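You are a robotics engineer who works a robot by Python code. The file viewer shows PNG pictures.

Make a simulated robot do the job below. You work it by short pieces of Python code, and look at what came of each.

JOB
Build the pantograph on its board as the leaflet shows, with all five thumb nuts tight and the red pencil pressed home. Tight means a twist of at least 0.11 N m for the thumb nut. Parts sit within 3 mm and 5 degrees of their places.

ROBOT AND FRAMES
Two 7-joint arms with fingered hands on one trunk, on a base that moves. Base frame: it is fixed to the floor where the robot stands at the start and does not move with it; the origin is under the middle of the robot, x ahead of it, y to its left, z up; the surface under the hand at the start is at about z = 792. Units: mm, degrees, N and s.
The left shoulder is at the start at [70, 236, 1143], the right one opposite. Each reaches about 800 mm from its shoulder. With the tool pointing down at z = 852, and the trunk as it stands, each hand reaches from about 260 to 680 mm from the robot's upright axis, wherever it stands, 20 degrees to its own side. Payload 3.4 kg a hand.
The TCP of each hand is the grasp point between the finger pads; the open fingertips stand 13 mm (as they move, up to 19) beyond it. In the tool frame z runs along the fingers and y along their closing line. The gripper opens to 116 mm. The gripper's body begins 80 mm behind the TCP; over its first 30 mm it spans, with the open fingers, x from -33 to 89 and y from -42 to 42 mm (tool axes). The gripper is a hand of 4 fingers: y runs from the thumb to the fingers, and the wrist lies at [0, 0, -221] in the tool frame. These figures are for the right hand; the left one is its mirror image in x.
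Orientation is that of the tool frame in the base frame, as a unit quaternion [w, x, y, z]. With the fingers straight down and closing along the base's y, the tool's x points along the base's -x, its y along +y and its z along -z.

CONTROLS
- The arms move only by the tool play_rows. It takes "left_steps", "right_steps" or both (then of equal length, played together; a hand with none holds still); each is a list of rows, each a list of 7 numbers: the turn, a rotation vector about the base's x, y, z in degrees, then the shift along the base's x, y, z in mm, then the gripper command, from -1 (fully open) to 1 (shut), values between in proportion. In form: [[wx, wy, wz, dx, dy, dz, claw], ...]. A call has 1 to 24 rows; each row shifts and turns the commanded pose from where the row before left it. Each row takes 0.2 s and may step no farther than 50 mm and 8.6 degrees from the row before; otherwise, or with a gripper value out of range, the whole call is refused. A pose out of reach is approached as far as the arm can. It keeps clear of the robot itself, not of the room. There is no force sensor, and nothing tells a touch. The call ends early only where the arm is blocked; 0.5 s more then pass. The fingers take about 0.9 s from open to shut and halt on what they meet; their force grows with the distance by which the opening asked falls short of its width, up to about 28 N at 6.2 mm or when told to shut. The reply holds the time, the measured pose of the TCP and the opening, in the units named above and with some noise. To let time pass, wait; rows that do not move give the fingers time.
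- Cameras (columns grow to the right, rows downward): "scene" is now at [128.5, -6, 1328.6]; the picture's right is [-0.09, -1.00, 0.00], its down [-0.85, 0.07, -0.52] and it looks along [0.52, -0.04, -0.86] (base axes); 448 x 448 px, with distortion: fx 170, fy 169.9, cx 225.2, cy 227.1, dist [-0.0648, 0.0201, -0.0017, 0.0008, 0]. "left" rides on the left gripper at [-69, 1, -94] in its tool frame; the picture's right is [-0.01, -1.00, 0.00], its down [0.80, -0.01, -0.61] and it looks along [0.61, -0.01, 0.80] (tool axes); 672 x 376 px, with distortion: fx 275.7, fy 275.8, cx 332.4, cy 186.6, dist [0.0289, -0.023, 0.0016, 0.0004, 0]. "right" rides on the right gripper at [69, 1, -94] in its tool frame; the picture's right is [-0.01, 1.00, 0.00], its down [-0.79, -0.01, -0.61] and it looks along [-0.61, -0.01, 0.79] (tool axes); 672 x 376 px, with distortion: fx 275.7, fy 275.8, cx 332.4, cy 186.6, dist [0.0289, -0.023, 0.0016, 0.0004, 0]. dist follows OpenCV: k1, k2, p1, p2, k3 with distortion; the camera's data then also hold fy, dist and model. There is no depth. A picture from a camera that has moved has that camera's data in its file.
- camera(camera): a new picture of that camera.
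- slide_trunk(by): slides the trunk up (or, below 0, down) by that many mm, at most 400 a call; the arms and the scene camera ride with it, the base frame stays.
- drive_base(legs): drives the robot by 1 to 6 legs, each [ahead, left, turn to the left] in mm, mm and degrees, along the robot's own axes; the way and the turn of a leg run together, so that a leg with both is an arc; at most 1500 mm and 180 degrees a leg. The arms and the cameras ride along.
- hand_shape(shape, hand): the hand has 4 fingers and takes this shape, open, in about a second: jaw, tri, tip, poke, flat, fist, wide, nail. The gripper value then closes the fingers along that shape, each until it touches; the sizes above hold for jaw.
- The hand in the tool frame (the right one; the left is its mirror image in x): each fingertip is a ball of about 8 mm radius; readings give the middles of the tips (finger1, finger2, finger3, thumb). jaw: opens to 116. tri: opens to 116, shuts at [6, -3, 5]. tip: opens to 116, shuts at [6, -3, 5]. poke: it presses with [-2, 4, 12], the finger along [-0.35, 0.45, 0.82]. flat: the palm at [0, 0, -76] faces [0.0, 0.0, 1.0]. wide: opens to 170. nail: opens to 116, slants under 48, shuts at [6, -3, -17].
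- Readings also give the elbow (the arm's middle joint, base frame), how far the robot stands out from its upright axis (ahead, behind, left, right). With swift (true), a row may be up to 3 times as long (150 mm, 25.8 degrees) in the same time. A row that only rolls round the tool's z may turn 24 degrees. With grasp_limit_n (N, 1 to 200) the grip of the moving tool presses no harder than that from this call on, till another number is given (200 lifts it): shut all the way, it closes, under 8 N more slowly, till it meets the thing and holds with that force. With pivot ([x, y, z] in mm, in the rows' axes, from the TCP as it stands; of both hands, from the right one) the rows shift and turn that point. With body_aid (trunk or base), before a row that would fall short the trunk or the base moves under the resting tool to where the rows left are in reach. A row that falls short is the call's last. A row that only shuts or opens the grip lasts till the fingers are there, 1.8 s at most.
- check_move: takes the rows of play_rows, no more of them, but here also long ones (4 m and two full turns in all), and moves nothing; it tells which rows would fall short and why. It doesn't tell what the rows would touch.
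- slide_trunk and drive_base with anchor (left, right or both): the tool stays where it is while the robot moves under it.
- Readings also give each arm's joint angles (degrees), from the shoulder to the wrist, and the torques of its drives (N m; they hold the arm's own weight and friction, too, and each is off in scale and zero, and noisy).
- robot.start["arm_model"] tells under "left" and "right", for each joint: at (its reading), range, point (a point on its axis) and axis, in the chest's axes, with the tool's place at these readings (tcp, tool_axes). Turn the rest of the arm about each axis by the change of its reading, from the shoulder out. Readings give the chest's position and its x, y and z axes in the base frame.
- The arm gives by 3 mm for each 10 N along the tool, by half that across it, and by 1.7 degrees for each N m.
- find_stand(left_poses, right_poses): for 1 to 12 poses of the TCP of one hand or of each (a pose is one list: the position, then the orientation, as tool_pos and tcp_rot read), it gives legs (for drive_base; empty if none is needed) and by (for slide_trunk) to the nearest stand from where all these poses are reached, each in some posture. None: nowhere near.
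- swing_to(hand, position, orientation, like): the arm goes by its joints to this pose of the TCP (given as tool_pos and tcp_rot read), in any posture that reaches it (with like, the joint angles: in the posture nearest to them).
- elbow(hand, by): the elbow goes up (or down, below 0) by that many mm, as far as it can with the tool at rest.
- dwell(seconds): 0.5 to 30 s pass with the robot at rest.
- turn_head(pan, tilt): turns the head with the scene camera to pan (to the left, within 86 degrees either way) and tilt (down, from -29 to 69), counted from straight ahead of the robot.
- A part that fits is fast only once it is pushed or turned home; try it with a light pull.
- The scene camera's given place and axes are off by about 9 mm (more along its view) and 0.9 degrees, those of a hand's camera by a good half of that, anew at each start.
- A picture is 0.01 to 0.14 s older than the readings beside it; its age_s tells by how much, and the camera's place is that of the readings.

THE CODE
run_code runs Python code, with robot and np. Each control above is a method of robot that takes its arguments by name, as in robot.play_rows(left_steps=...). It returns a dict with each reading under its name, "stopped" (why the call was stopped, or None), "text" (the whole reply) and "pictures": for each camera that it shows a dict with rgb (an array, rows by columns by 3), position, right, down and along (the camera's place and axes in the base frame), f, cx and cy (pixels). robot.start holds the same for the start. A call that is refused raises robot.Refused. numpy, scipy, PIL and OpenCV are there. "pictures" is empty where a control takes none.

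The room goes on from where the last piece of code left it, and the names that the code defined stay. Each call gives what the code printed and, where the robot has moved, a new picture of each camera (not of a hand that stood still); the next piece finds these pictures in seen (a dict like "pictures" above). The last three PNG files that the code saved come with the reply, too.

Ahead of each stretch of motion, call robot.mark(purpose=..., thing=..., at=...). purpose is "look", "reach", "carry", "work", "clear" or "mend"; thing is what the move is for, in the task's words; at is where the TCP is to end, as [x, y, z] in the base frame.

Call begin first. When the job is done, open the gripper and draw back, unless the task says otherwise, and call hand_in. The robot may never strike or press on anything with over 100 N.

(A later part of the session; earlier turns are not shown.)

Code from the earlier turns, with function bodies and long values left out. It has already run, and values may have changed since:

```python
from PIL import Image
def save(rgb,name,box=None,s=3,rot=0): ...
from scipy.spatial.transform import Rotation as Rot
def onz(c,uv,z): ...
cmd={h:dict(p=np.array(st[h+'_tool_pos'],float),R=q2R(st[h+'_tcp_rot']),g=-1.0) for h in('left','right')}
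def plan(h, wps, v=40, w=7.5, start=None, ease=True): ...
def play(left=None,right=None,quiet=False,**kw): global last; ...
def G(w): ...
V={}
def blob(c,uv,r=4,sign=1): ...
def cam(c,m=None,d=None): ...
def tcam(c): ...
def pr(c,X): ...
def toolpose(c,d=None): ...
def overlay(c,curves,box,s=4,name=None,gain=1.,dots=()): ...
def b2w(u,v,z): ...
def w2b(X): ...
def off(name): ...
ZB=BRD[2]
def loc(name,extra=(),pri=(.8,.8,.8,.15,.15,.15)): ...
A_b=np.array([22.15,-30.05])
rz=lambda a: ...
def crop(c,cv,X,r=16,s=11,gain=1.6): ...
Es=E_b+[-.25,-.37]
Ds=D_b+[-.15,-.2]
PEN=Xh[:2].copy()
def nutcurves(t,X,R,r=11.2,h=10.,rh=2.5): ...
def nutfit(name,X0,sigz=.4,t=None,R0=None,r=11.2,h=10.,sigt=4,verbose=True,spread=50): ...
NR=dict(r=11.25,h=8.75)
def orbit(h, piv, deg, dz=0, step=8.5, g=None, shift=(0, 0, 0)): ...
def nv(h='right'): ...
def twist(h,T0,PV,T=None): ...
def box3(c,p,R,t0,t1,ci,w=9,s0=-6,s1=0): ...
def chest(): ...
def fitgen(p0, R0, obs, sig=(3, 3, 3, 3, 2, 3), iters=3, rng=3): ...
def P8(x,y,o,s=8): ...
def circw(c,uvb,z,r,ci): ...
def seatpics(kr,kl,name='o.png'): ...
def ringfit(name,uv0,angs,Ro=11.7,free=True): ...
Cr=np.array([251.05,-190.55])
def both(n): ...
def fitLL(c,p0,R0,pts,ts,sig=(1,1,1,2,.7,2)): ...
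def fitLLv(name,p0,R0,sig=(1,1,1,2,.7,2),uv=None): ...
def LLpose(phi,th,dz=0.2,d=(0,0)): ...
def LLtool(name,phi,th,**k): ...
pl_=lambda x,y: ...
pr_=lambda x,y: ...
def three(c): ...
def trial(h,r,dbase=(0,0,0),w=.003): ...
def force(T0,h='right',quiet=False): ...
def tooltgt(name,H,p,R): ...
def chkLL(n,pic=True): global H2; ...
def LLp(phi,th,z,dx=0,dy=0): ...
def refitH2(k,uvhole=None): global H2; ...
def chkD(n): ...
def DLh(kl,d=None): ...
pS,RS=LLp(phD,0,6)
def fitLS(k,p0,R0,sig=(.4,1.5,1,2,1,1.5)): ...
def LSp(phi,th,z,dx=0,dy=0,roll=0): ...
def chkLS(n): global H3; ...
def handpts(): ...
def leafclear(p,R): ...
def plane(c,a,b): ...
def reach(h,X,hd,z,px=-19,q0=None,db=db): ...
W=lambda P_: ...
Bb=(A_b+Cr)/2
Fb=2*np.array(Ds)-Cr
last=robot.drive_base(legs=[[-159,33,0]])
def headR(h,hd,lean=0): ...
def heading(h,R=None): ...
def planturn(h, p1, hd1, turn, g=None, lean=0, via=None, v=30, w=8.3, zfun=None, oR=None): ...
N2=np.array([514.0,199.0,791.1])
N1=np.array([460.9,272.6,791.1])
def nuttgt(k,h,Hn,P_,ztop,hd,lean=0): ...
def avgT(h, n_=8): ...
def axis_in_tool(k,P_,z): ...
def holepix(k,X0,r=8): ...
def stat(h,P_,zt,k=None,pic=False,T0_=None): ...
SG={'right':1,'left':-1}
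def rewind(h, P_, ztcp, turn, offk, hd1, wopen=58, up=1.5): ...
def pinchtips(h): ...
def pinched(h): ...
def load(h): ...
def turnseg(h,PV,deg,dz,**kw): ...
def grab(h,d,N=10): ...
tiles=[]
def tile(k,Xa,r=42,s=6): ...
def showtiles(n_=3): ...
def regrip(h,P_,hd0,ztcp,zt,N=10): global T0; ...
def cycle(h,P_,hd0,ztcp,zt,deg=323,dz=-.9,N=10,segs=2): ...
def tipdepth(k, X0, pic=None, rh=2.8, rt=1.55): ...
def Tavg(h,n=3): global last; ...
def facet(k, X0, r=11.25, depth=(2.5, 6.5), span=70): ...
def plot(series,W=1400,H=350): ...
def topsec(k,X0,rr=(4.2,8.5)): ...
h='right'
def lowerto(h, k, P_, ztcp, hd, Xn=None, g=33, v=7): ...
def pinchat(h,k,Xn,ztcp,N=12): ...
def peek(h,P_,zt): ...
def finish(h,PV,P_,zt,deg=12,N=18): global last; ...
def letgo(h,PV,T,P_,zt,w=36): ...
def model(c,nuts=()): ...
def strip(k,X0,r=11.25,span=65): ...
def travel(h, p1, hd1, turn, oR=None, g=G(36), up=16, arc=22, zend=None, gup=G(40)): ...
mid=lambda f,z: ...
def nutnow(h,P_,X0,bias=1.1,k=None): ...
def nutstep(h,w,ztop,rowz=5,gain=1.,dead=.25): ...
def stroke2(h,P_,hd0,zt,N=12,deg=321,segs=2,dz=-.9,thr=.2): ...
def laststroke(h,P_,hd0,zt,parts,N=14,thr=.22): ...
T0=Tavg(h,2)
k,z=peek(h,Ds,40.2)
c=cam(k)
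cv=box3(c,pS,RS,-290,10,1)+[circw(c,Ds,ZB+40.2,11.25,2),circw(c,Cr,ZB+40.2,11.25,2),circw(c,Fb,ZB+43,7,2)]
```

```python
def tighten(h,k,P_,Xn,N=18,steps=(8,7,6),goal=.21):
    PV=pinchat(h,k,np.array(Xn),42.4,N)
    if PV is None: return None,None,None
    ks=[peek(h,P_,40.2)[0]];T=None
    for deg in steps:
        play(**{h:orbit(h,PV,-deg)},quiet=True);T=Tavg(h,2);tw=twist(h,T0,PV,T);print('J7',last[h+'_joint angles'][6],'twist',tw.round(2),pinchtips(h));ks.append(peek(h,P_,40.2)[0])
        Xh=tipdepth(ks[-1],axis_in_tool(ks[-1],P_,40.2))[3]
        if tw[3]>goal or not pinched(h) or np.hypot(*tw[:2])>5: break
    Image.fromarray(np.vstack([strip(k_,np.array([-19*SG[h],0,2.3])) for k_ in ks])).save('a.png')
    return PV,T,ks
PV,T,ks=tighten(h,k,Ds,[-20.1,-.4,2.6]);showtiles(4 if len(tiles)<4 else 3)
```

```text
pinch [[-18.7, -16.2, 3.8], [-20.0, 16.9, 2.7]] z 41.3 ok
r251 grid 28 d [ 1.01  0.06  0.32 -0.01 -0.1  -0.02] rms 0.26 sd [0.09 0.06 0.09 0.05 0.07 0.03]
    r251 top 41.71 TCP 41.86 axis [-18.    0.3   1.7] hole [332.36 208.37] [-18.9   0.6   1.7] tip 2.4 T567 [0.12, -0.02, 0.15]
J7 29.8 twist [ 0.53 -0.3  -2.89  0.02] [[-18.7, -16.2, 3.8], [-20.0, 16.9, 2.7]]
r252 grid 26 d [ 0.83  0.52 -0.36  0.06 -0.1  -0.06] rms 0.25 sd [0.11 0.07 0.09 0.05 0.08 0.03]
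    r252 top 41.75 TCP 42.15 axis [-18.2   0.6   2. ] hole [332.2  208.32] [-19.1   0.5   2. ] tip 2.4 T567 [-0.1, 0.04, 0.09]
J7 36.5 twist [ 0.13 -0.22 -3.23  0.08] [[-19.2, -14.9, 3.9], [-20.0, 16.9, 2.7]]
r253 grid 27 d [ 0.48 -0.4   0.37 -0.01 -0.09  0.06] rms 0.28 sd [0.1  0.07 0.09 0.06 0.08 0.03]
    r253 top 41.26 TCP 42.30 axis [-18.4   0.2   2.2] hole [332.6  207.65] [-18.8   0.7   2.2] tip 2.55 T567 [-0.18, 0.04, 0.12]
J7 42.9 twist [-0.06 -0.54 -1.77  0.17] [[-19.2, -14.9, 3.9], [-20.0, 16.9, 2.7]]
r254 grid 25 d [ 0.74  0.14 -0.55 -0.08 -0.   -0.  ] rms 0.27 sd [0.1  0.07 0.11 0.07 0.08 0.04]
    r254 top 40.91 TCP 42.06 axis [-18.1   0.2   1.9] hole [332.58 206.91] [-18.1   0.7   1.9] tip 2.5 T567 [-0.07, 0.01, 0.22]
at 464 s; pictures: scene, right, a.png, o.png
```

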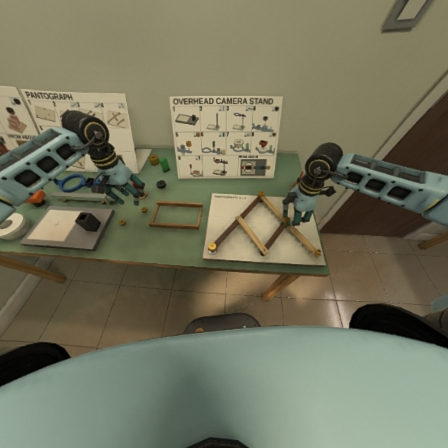

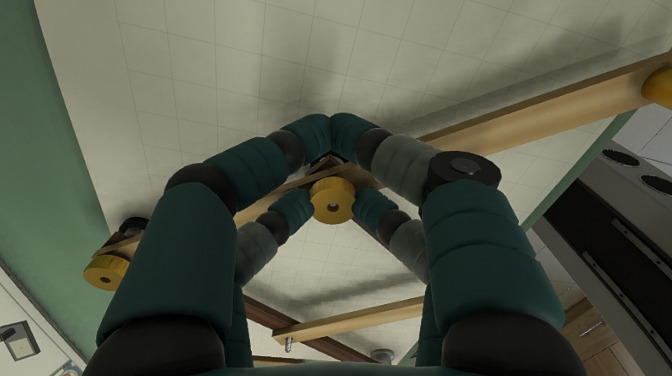

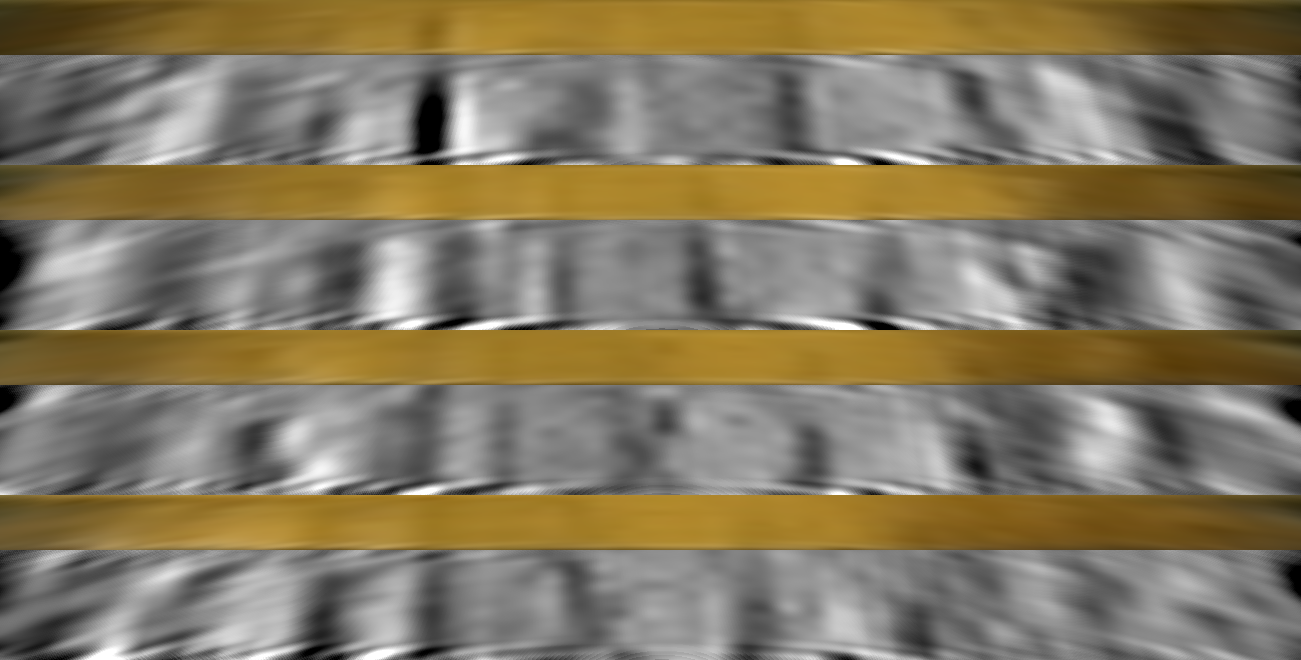

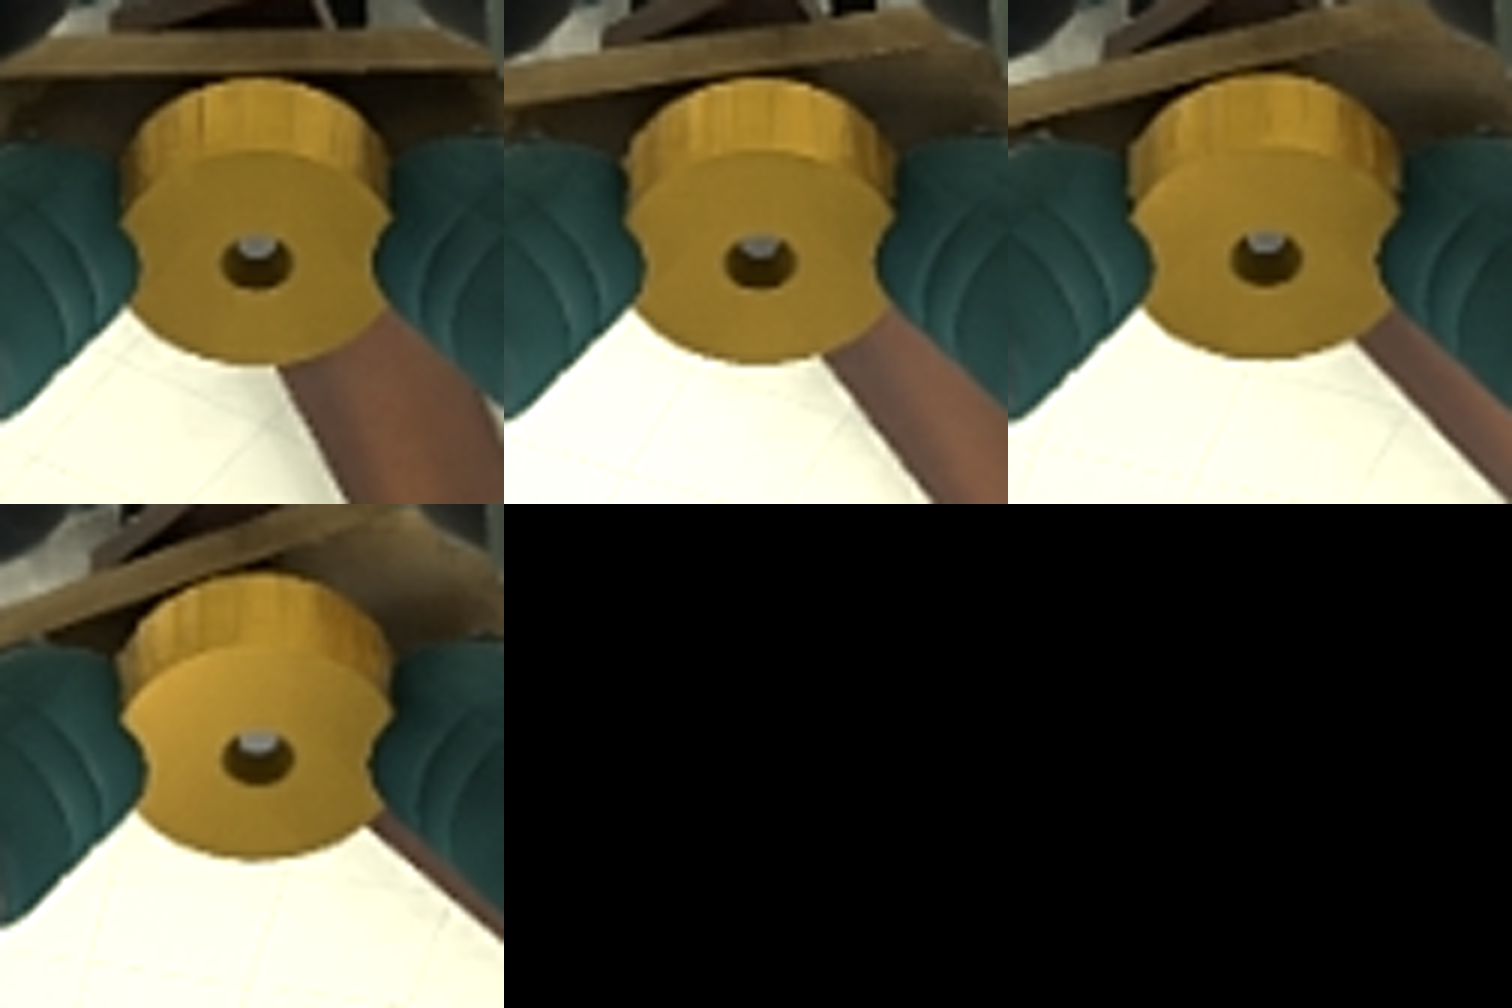

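```python
play(right=orbit(h,PV,-8),quiet=True);T=Tavg(h,2);print(twist(h,T0,PV,T).round(2),T.round(2),pinchtips(h));k2,_=peek(h,Ds,40.2)
k,z=letgo(h,PV,T,Ds,40.2)
Image.fromarray(np.vstack([strip(k_,np.array([-19*SG[h],0,2.3])) for k_ in [ks[-1],k2,k]])).save('a.png');tiles.clear()
```

```text
[ 0.67 -0.36 -2.59  0.27] [10.    3.12  8.06  0.26  0.02  0.06  0.32] [[-19.0, -15.5, 4.8], [-20.0, 16.9, 2.7]]
r255 grid 28 d [ 0.29  0.31  0.92 -0.11 -0.12 -0.08] rms 0.25 sd [0.09 0.06 0.1  0.06 0.07 0.03]
    r255 top 40.94 TCP 42.34 axis [-18.1   0.1   2.2] hole [332.34 206.64] [-18.2   0.6   2.2] tip 2.5 T567 [-0.03, 0.05, 0.32]
  free [ 9.77  2.62  7.6   0.6  -0.04  0.05  0.08] twist [ 0.13  0.09 -1.11  0.24]
r256 grid 27 d [-0.29  0.12 -0.03 -0.07 -0.01 -0.02] rms 0.26 sd [0.1  0.06 0.11 0.05 0.07 0.03]
    r256 top 40.87 TCP 42.69 axis [-18.1   0.2   2.5] hole [332.71 205.96] [-18.1   0.8   2.5] tip 2.35 T567 [-0.04, 0.06, 0.07]
at 468 s; pictures: scene, right, a.png
```

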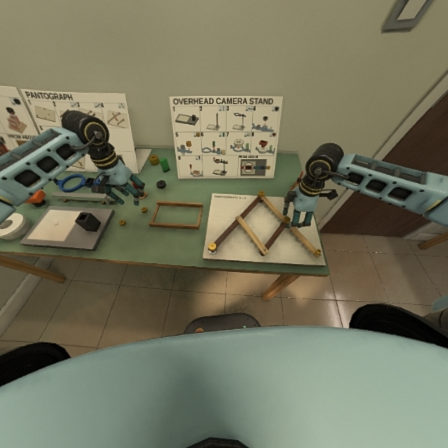

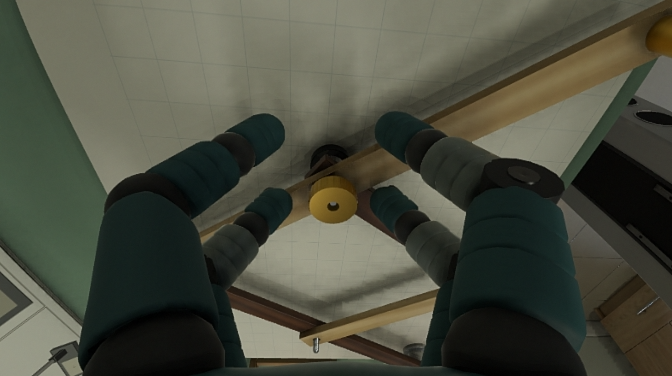

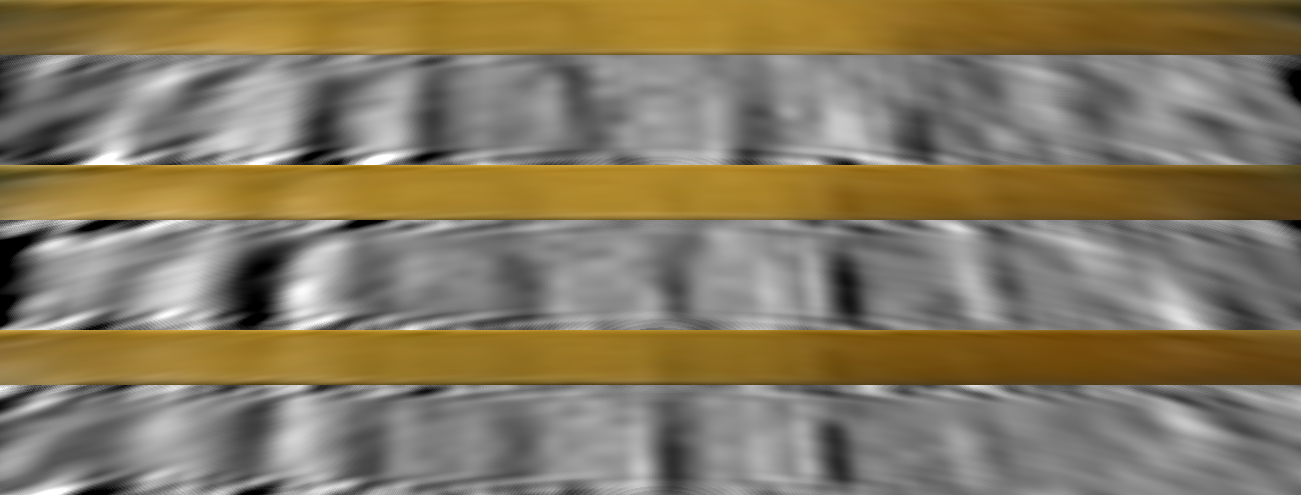

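```python
kl=nv('left');tp,tR=toolpose(V[kl]);Xg=tR.inv().apply(np.r_[N2[:2],791.1]-tp);print(tp,Xg,heading('left'))
c=cam(kl);print(pr(c,np.r_[N2[:2],791.1]),pr(c,np.r_[N1[:2],791.1]))
save(V[kl]['rgb'],'a.png',s=2.5)
u=blob(c,pr(c,np.r_[N2[:2],791.1])[0],5);print(u,onz(c,u,791.1))
o,oR=off(k);R1=headR('right',-135);pP=np.r_[PEN[:2],906]-R1.apply([-18.9,0,0])+o;print(pP,heading('right'))
rowsR=plan('right',[(cmd['right']['p']+[0,0,18],None,G(36)),(cmd['right']['p']+[25,-15,55],rz(-6)*cmd['right']['R'],None),(pP,oR*R1,None)],32,7)
print(len(rowsR),robot.check_move(right_steps=rowsR)['text'])
```

```text
[490.91 204.01 883.34] [24.1   0.02 92.12] 168.00000000000003
[[332.99 135.91]] [[437.33  34.48]]
[332.89 136.22] [514.24 198.87 791.1 ]
[ 552.29 -429.91  895.1 ] -94.06300758923672
9 every row is in reach
right fingertips at the last pose, as now bent (base frame): [[524.0, -423.0, 902.0], [551.0, -397.0, 902.0], [588.0, -434.0, 902.0], [560.0, -460.0, 902.0]]
at 468 s; pictures: scene, a.png
```

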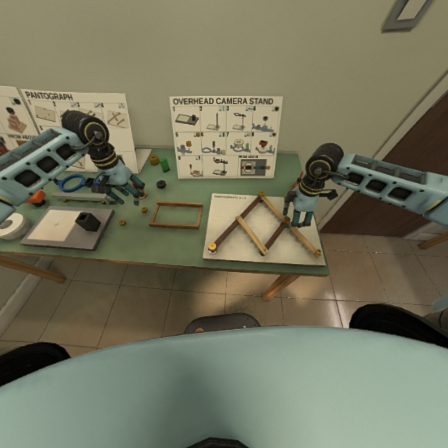

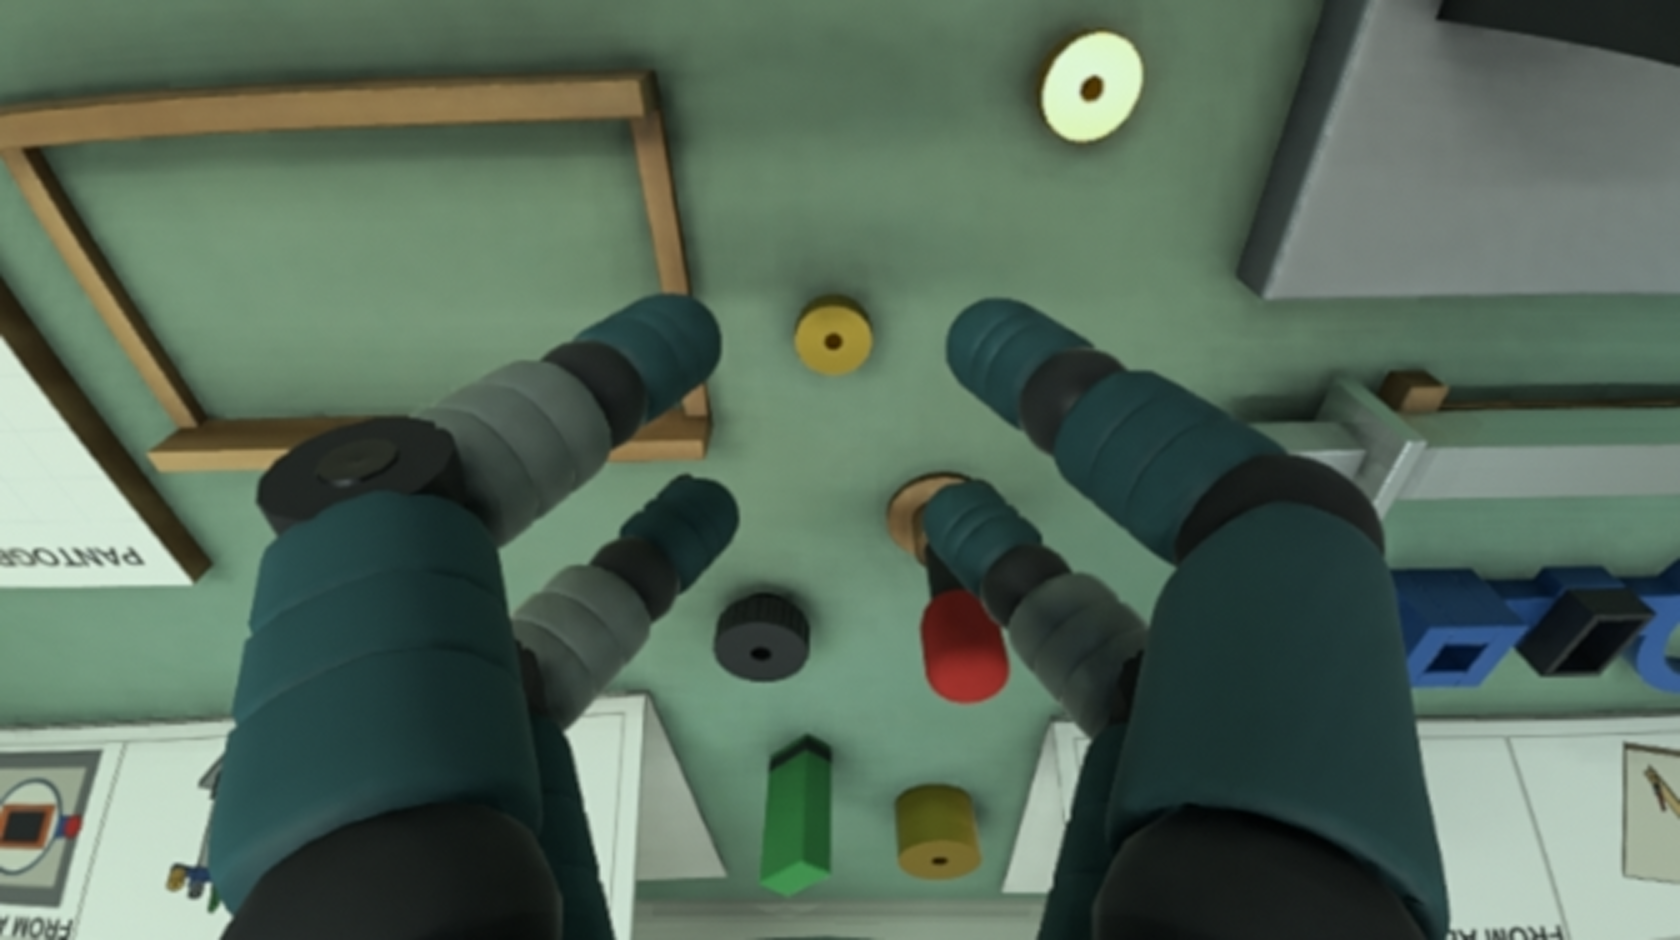

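```python
ol,oRl=off(kl);Rl=headR('left',168);pl=np.r_[514.2,198.9,817]-Rl.apply([18.8,0,0])+ol
rowsL=plan('left',[(cmd['left']['p']+(pl-cmd['left']['p'])*[1,1,.45],oRl*Rl,G(36),10),(pl,None,None,8)]);print(len(rowsL),pl,ol)
robot.mark(purpose='reach',thing='thumb nut',at=[float(x) for x in pl-ol])
play(left=rowsL,right=rowsR)
h='left';k=nv(h);tp,tR=toolpose(V[k]);Xg=tR.inv().apply(np.r_[514.2,198.9,791.1]-tp);print(tp,Xg)
H=nutfit(k,Xg,sigz=.5,**NR);nutfit(k,Xg,sigz=5,**NR)
Image.fromarray(crop(tcam(k),[(c_,i) for i,c_ in enumerate(nutcurves(tcam(k),*H,**NR))],H[0],r=50,s=9,gain=1.3)).save('b.png')
kP=nv('right')
```

```text
9 [494.31 201.75 814.76] [-1.5  -1.06 -2.24]
left t 471.2 pos [497.3 202.6 816.9] err [2.99 0.85 2.14] rerr [ 0.04  0.29 -0.27] w 35.4 J [  71.7   45.1  -76.9   81.5 -102.8   87.8  112.8] T [11.1, 1.56, 6.35, 1.29, 0.02, -0.08, -0.02] stop None
right t 471.2 pos [ 556.6 -427.   904.2] err [4.31 2.91 9.1 ] rerr [-0.39  0.02 -0.33] w 37.2 J [ 86.7  41.8 -80.5  52.5 -96.6  94.2  55.6] T [14.49, 2.0, 6.34, 0.83, -0.09, 0.0, 0.11] stop None
[496.88 202.29 816.56] [17.63 -0.32 25.47]
l258 nut [17.79 -0.29 25.11] tilt [ 0.08 -0.2 ] n 17 17 17 rms 0.17 mean -0.05
l258 nut [17.4  -0.29 24.54] tilt [0.14 0.08] n 17 17 17 rms 0.15 mean -0.01
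at 471 s; pictures: scene, right, left, b.png
```

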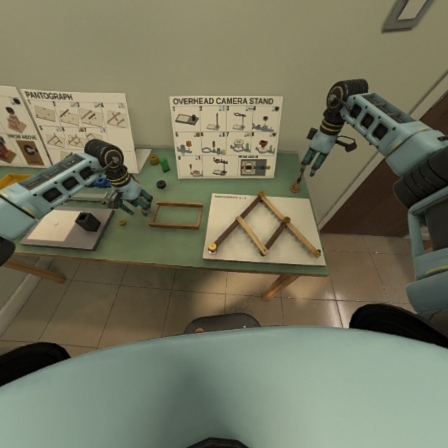

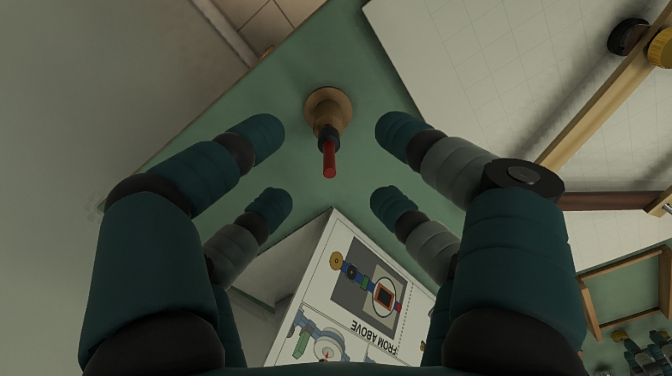

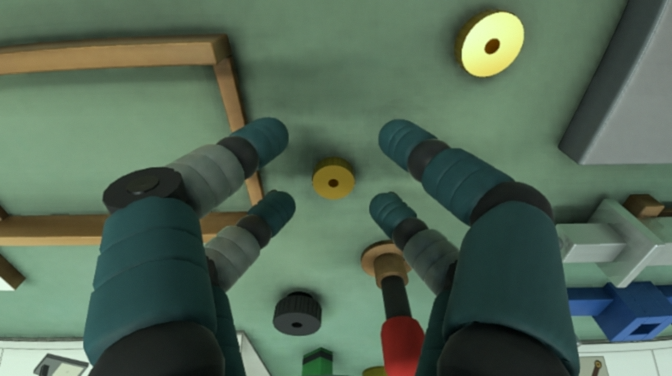

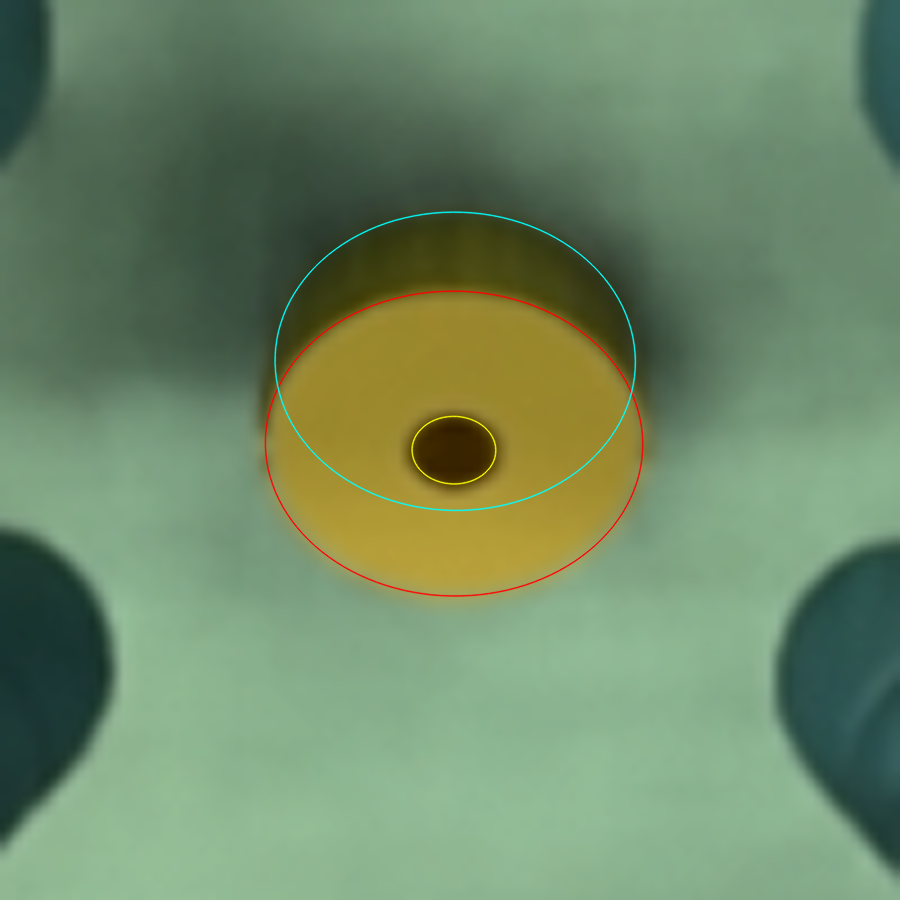

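```python
d=tR.apply([-.9,-.3,0])
robot.mark(purpose='reach',thing='thumb nut',at=[496,202.5,794.4])
play(left=[[0,0,0,d[0],d[1],-9,G(35)],[0,0,0,0,0,-8,G(33)],[0,0,0,0,0,-5,G(32)]])
k=nv(h);tp,tR=toolpose(V[k]);Xg=tR.inv().apply(np.r_[514.2,198.9,791.1]-tp);print(tp,Xg)
H=nutfit(k,Xg,sigz=5,**NR);print(last['left_fingertips'])
Image.fromarray(crop(tcam(k),[(c_,i) for i,c_ in enumerate(nutcurves(tcam(k),*H,**NR))],H[0],r=50,s=9,gain=1.3)).save('b.png')
```

```text
left t 472.3 pos [494.4 203.5 793. ] err [0.9  1.27 0.24] rerr [ 0.04  0.29 -0.27] w 32.1 J [  69.6   44.7  -77.7   80.2 -103.9   85.2  112.2] T [10.37, 1.24, 5.98, 1.37, -0.05, -0.17, -0.02] stop None
[495.12 203.51 792.85] [19.62  0.5   1.75]
l260 nut [18.9   1.03  3.05] tilt [ 0.17 -0.01] n 17 17 17 rms 0.2 mean -0.01
[[-18.3, 24.3, 3.6], [18.5, 22.5, 3.7], [19.0, -23.6, 5.4], [-19.6, -23.8, 4.1]]
at 472 s; pictures: scene, left, b.png
```

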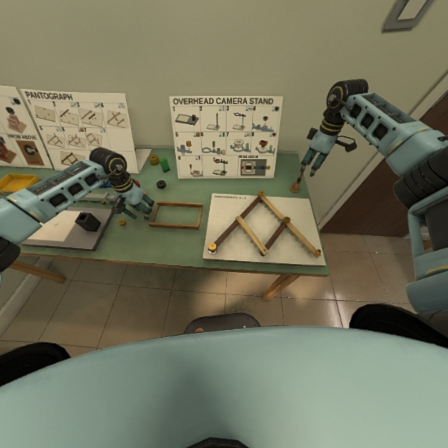

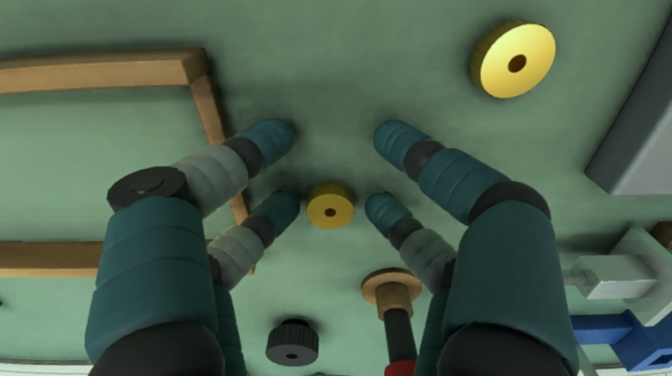

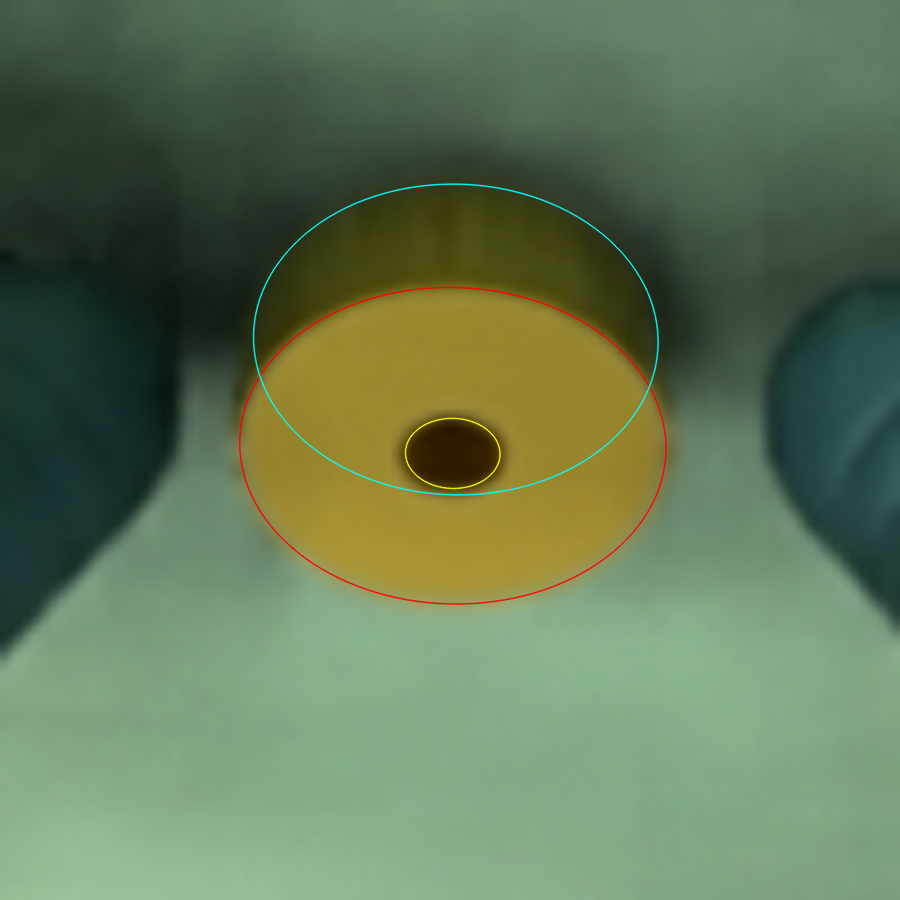

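```python
ok=grab(h,np.zeros(3),10)
k=nv(h);H=nutfit(k,[19,0.5,3],sigz=5,**NR);print(last['left_joint torques'])
if H[0][2]<3.4:
    robot.mark(purpose='carry',thing='thumb nut',at=[495,203,812])
    play(left=[[0,0,0,0,0,z_,1] for z_ in(1,1,2,5,10)])
    k=nv(h);H=nutfit(k,H[0],sigz=5,**NR);print(pinchtips(h))
Image.fromarray(crop(tcam(k),[(c_,i) for i,c_ in enumerate(nutcurves(tcam(k),*H,**NR))],H[0],r=50,s=9,gain=1.3)).save('b.png')
```

```text
pinch [[19.3, -16.1, 3.8], [19.2, 16.7, 3.5]] z 1.9 ok
l261 nut [19.44  0.37  3.3 ] tilt [-0.28  0.23] n 17 17 17 rms 0.25 mean 0.02
[10.76, 1.42, 6.27, 1.17, 0.04, -0.07, -0.05]
left t 479.1 pos [494.  202.5 813.9] err [0.5  0.27 2.14] rerr [ 0.04  0.29 -0.27] w 5.1 J [  71.2   45.3  -76.8   81.8 -103.    87.5  112.9] T [11.27, 1.04, 6.64, 0.96, 0.08, -0.02, -0.08] stop None
l262 nut [18.99  0.35  2.79] tilt [-0.11  0.97] n 17 17 17 rms 0.16 mean 0.0
[[19.3, -16.1, 3.8], [19.2, 16.7, 3.5]]
at 479 s; pictures: scene, left, b.png
```

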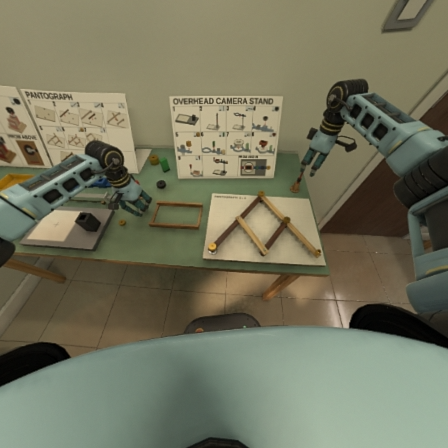

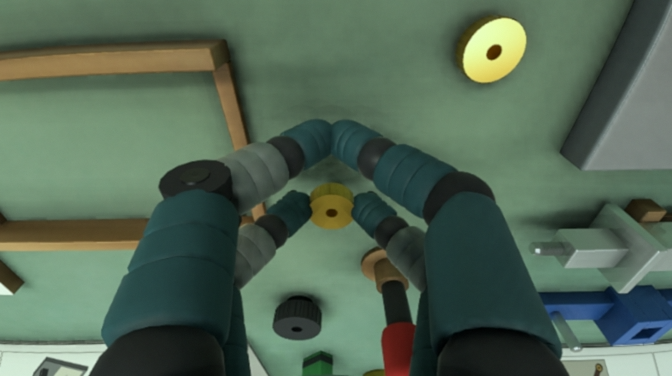

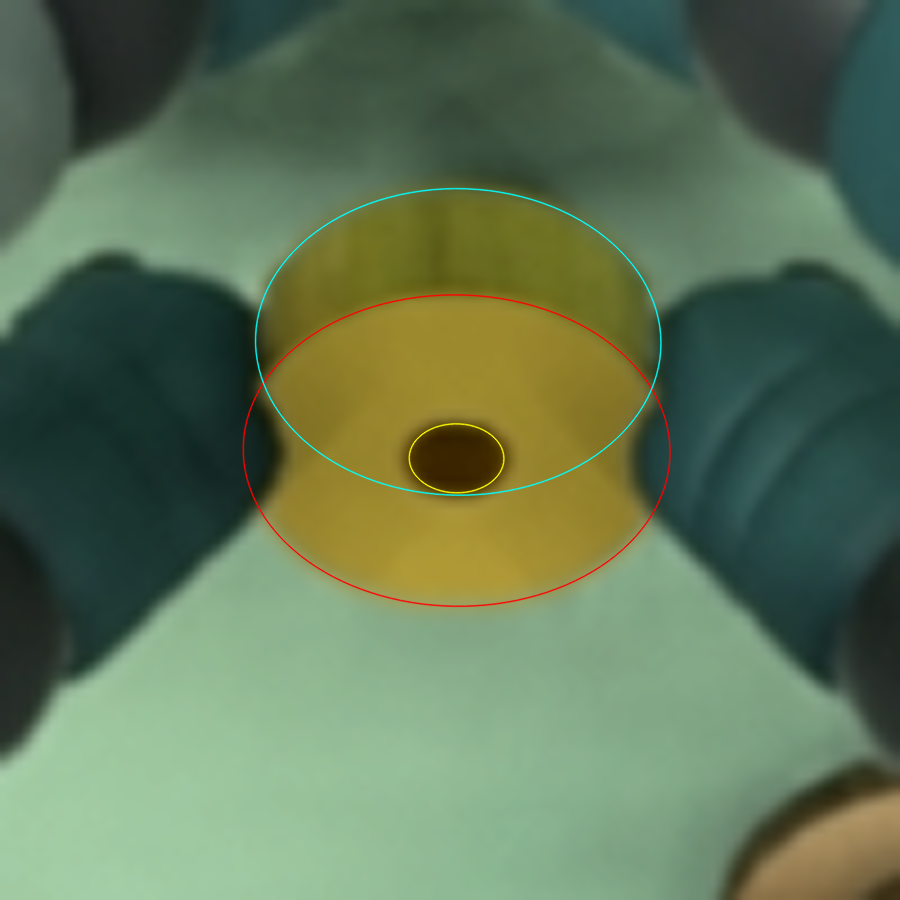

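```python
def carry(h,k,Hn,P_,hd,ztop=66,v=32):
    p1,R1,_=nuttgt(k,h,Hn,P_,ztop,hd);p0=cmd[h]['p'].copy();R0=cmd[h]['R'];o=off(k)[0];zc=ZB+78+o[2]
    mid=lambda f,z:(np.r_[p0[:2]+(p1[:2]-p0[:2])*f,z],R0*Rot.from_rotvec((R0.inv()*R1).as_rotvec()*f),None)
    rows=plan(h,[mid(.01,p0[2]+20),mid(.06,zc-12),mid(.14,zc),mid(.87,zc),mid(.96,zc-3),(p1,R1,None)],v,6)
    r=robot.check_move(**{h+'_steps':rows})['text'];print(len(rows),r[:200])
    if not r.startswith('every'): return
    robot.mark(purpose='carry',thing='thumb nut',at=[float(x) for x in p1-o]);play(**{h:rows})
carry(h,k,H,Bb,175)
k=nv(h);loc(k);H=nutfit(k,H[0],sigz=5,**NR)
c=cam(k);cv=[circw(c,Bb,ZB+z_,2.5,1) for z_ in(28,38)]
Image.fromarray(crop(c,cv,b2w(Bb[0],Bb[1],ZB+42),r=50,s=10,gain=1.1)).save('b.png')
cv+=[circw(c,P_,ZB+z_,11.25,0) for P_,z_ in((Cr,40.2),(Ds,40.2),(A_b,34.2))]+[circw(c,Es,ZB+z_,2.5,1) for z_ in(28,38)]
Image.fromarray(overlay(c,cv,(0,0,672,376),2.9)).save('a.png')
```

```text
15 every row is in reach
left fingertips at the last pose, as now bent (base frame): [[377.0, -153.0, 855.0], [414.0, -168.0, 855.0], [417.0, -135.0, 855.0], [378.0, -142.0, 855.0]]
left t 482.6 pos [ 398.4 -150.4  858.3] err [ 3.14 -0.39  0.51] rerr [ 0.24  0.43 -0.19] w 5.2 J [  76.4   -3.3  -80.3   73.8 -106.1   96.1  160. ] T [10.25, -0.78, 6.23, 1.66, 0.0, -0.17, -0.02] stop None
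l263 grid 28 d [ 0.51  0.92  0.36  0.03 -0.01 -0.05] rms 0.2 sd [0.13 0.1  0.11 0.05 0.09 0.03]
l263 nut [19.12  0.42  2.86] tilt [-0.32  1.04] n 17 16 17 rms 0.5 mean -0.08
at 483 s; pictures: scene, left, b.png, a.png
```

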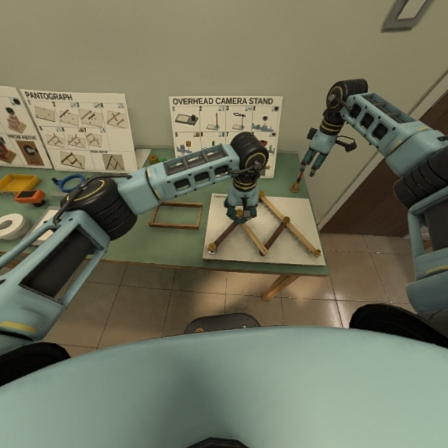

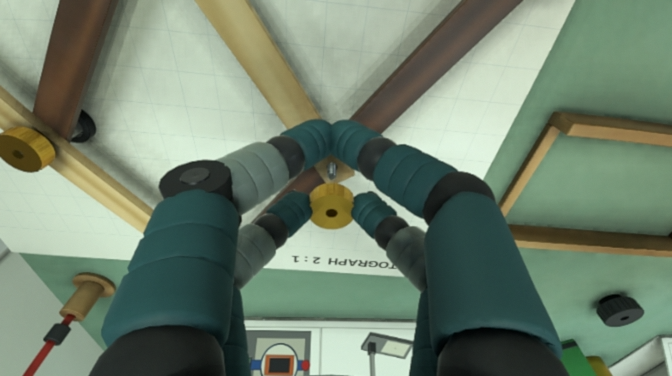

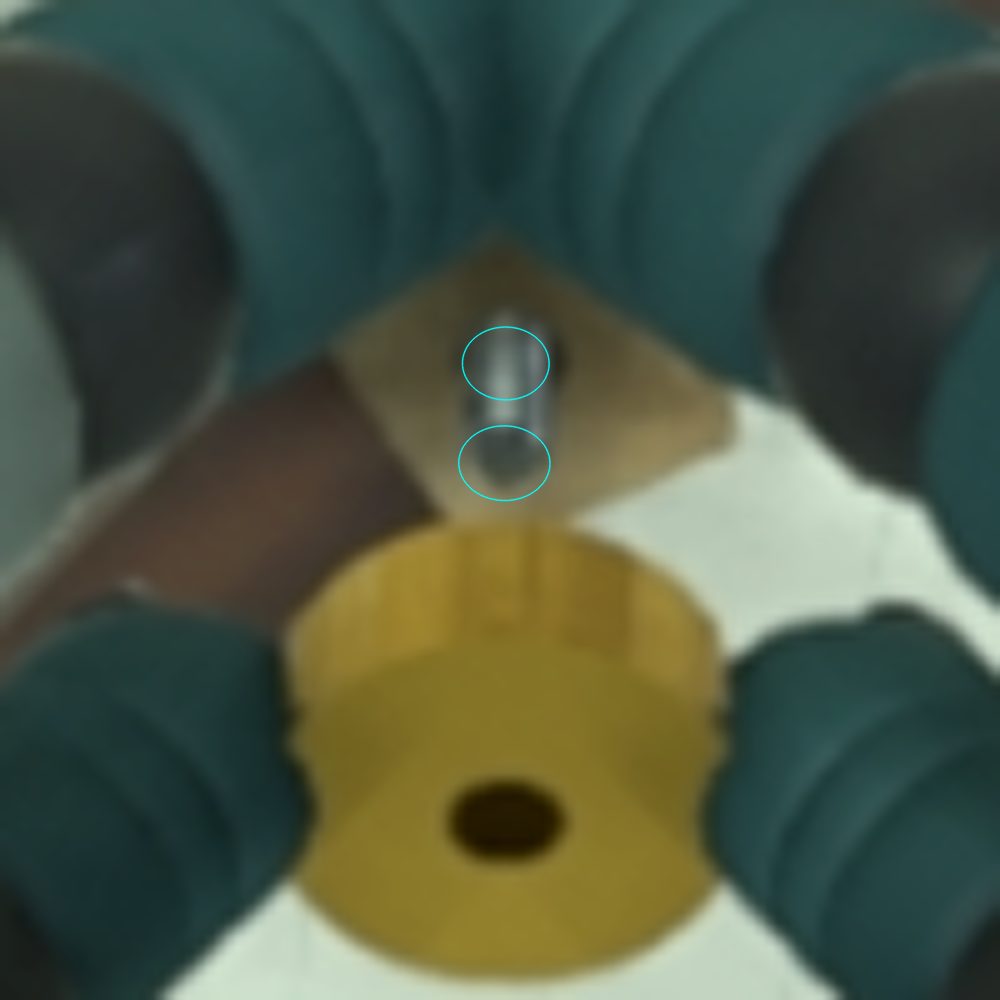

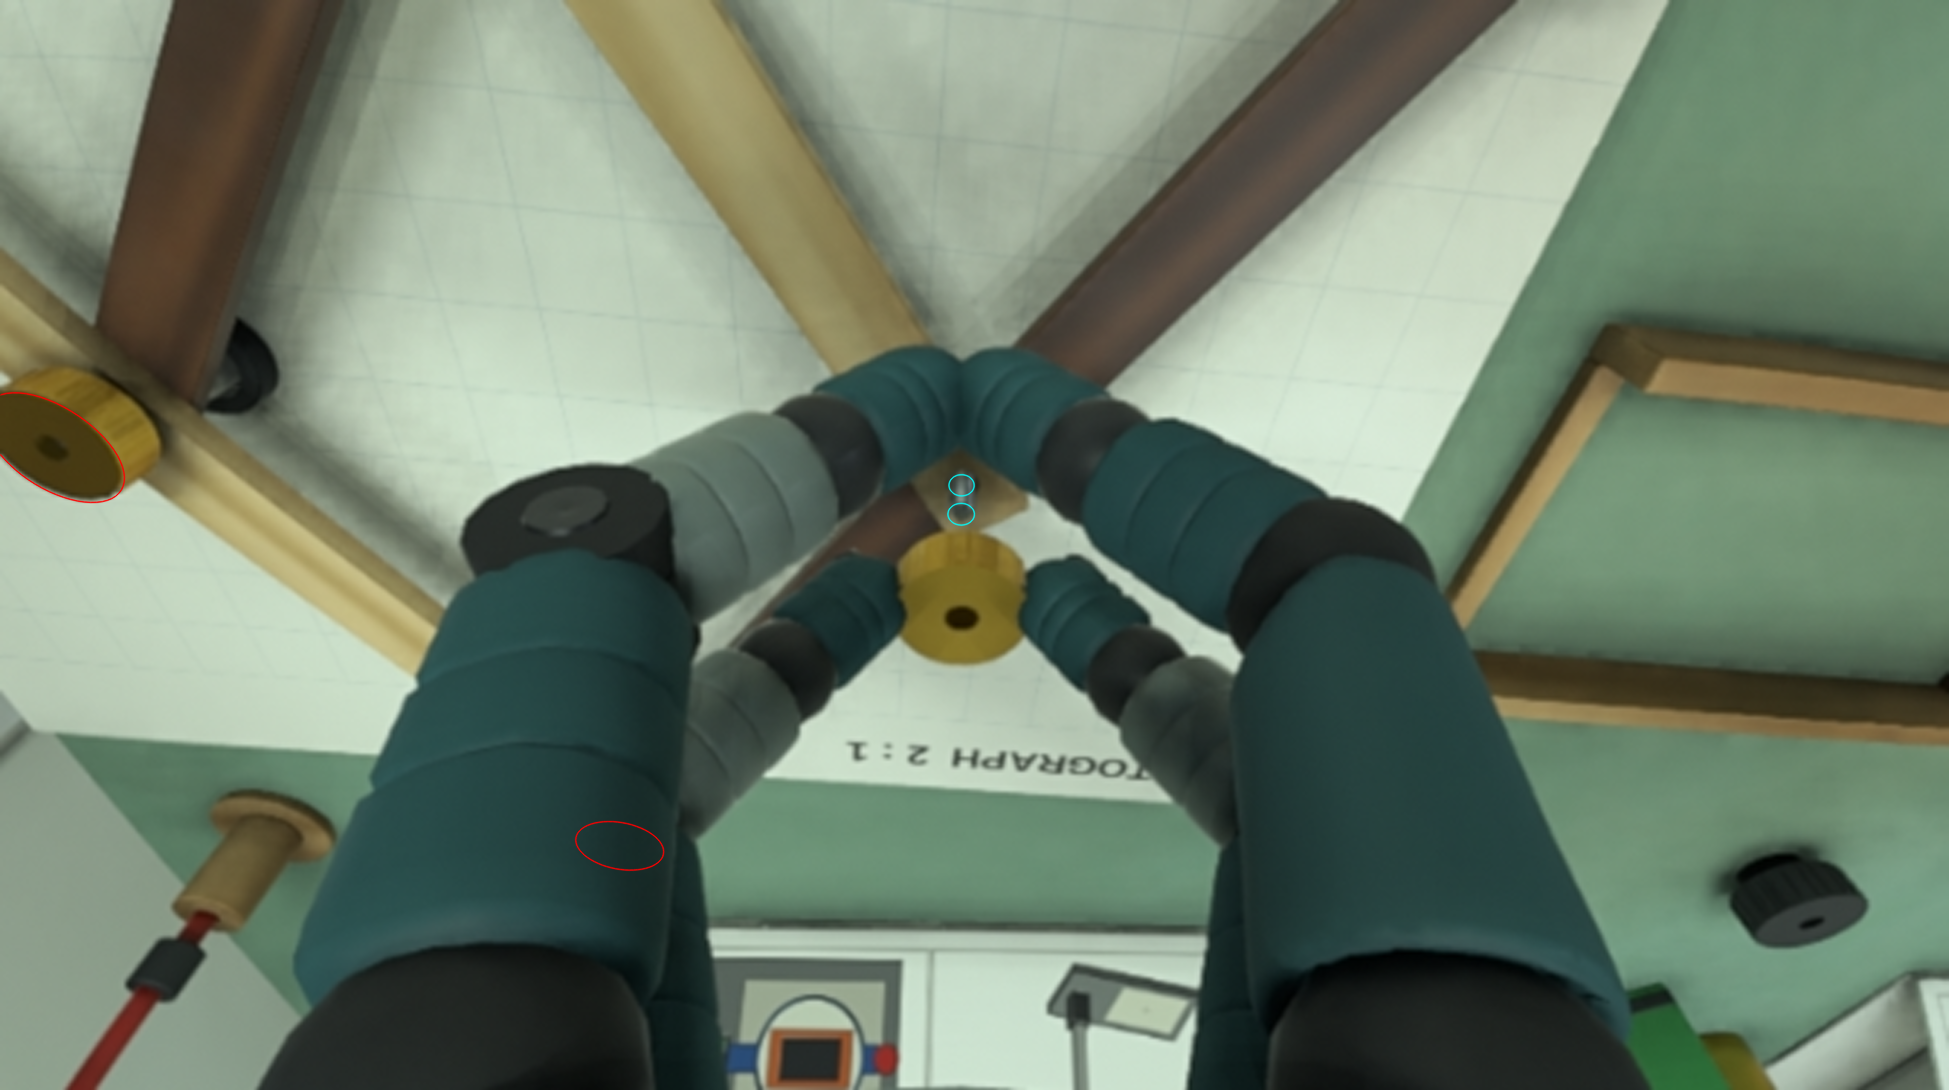

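```python
u0,v0=np.round(pr(c,b2w(Bb[0],Bb[1],ZB+42))[0]).astype(int)
px=lambda x,y:np.array([u0-50+(x+.5)/10-.5,v0-50+(y+.5)/10-.5])
Bm=w2b(onz(c,px(507.5,457),ZB+38))[:2];print(Bm-Bb)
tiles.clear()
k,X,w=nutnow(h,Bm,H[0],bias=.6,k=k)
nutstep(h,w,52.5)
k,X,w=nutnow(h,Bm,X,bias=.6);showtiles()
```

```text
[-0.42  0.16]
l263 grid 28 d [ 0.51  0.92  0.36  0.03 -0.01 -0.05] rms 0.2 sd [0.13 0.1  0.11 0.05 0.09 0.03]
   l263 nut in tool [19.68  0.42  3.46] top vs stud [ 3.05  0.36 63.9 ] lean [ 1.2 -0. ] TCP 67.41 T [10.25, -0.78, 6.23, 1.66, 0.0, -0.17, -0.02] [[19.3, -16.1, 3.8], [19.2, 16.7, 3.5]]
l264 grid 28 d [-0.25  0.05 -0.21  0.06 -0.03 -0.04] rms 0.2 sd [0.09 0.09 0.1  0.05 0.07 0.03]
   l264 nut in tool [19.03  0.39  2.75] top vs stud [-2.51  0.48 54.01] lean [1.6 0.5] TCP 56.81 T [10.36, -0.8, 6.14, 1.59, 0.05, -0.07, -0.05] [[19.3, -16.1, 3.8], [19.2, 16.7, 3.5]]
at 484 s; pictures: scene, left, o.png
```

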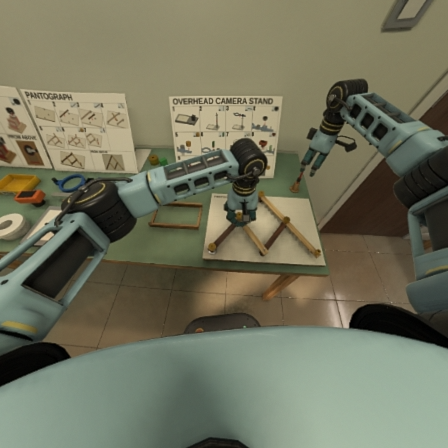

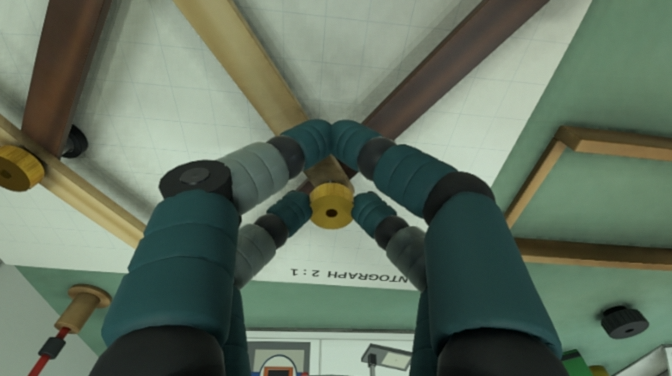

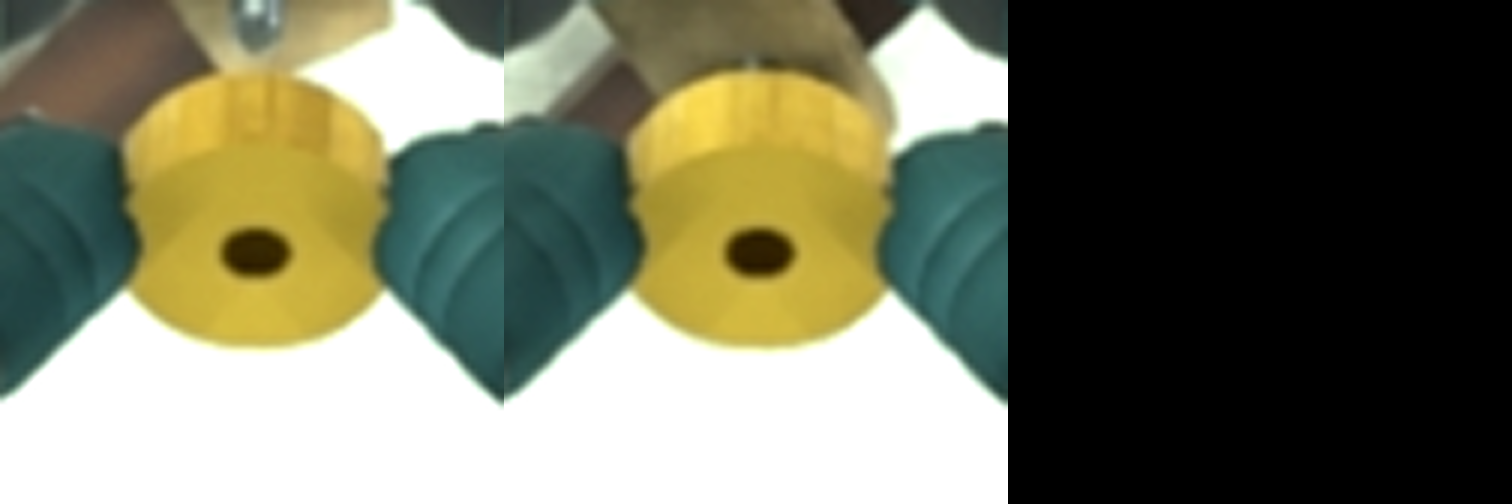

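```python
nutstep(h,w,52,gain=.8)
k,X,w=nutnow(h,Bm,X,bias=.6);showtiles()
```

```text
l265 grid 26 d [-0.32  1.2   0.75 -0.03 -0.02 -0.02] rms 0.21 sd [0.1  0.09 0.1  0.05 0.08 0.03]
   l265 nut in tool [18.88  0.4   2.58] top vs stud [-0.59  0.99 52.37] lean [ 1.9 -0.1] TCP 55.02 T [10.24, -1.63, 5.92, 1.27, -0.03, -0.19, -0.1] [[19.3, -16.1, 3.8], [19.2, 16.7, 3.5]]
at 485 s; pictures: scene, o.png
```

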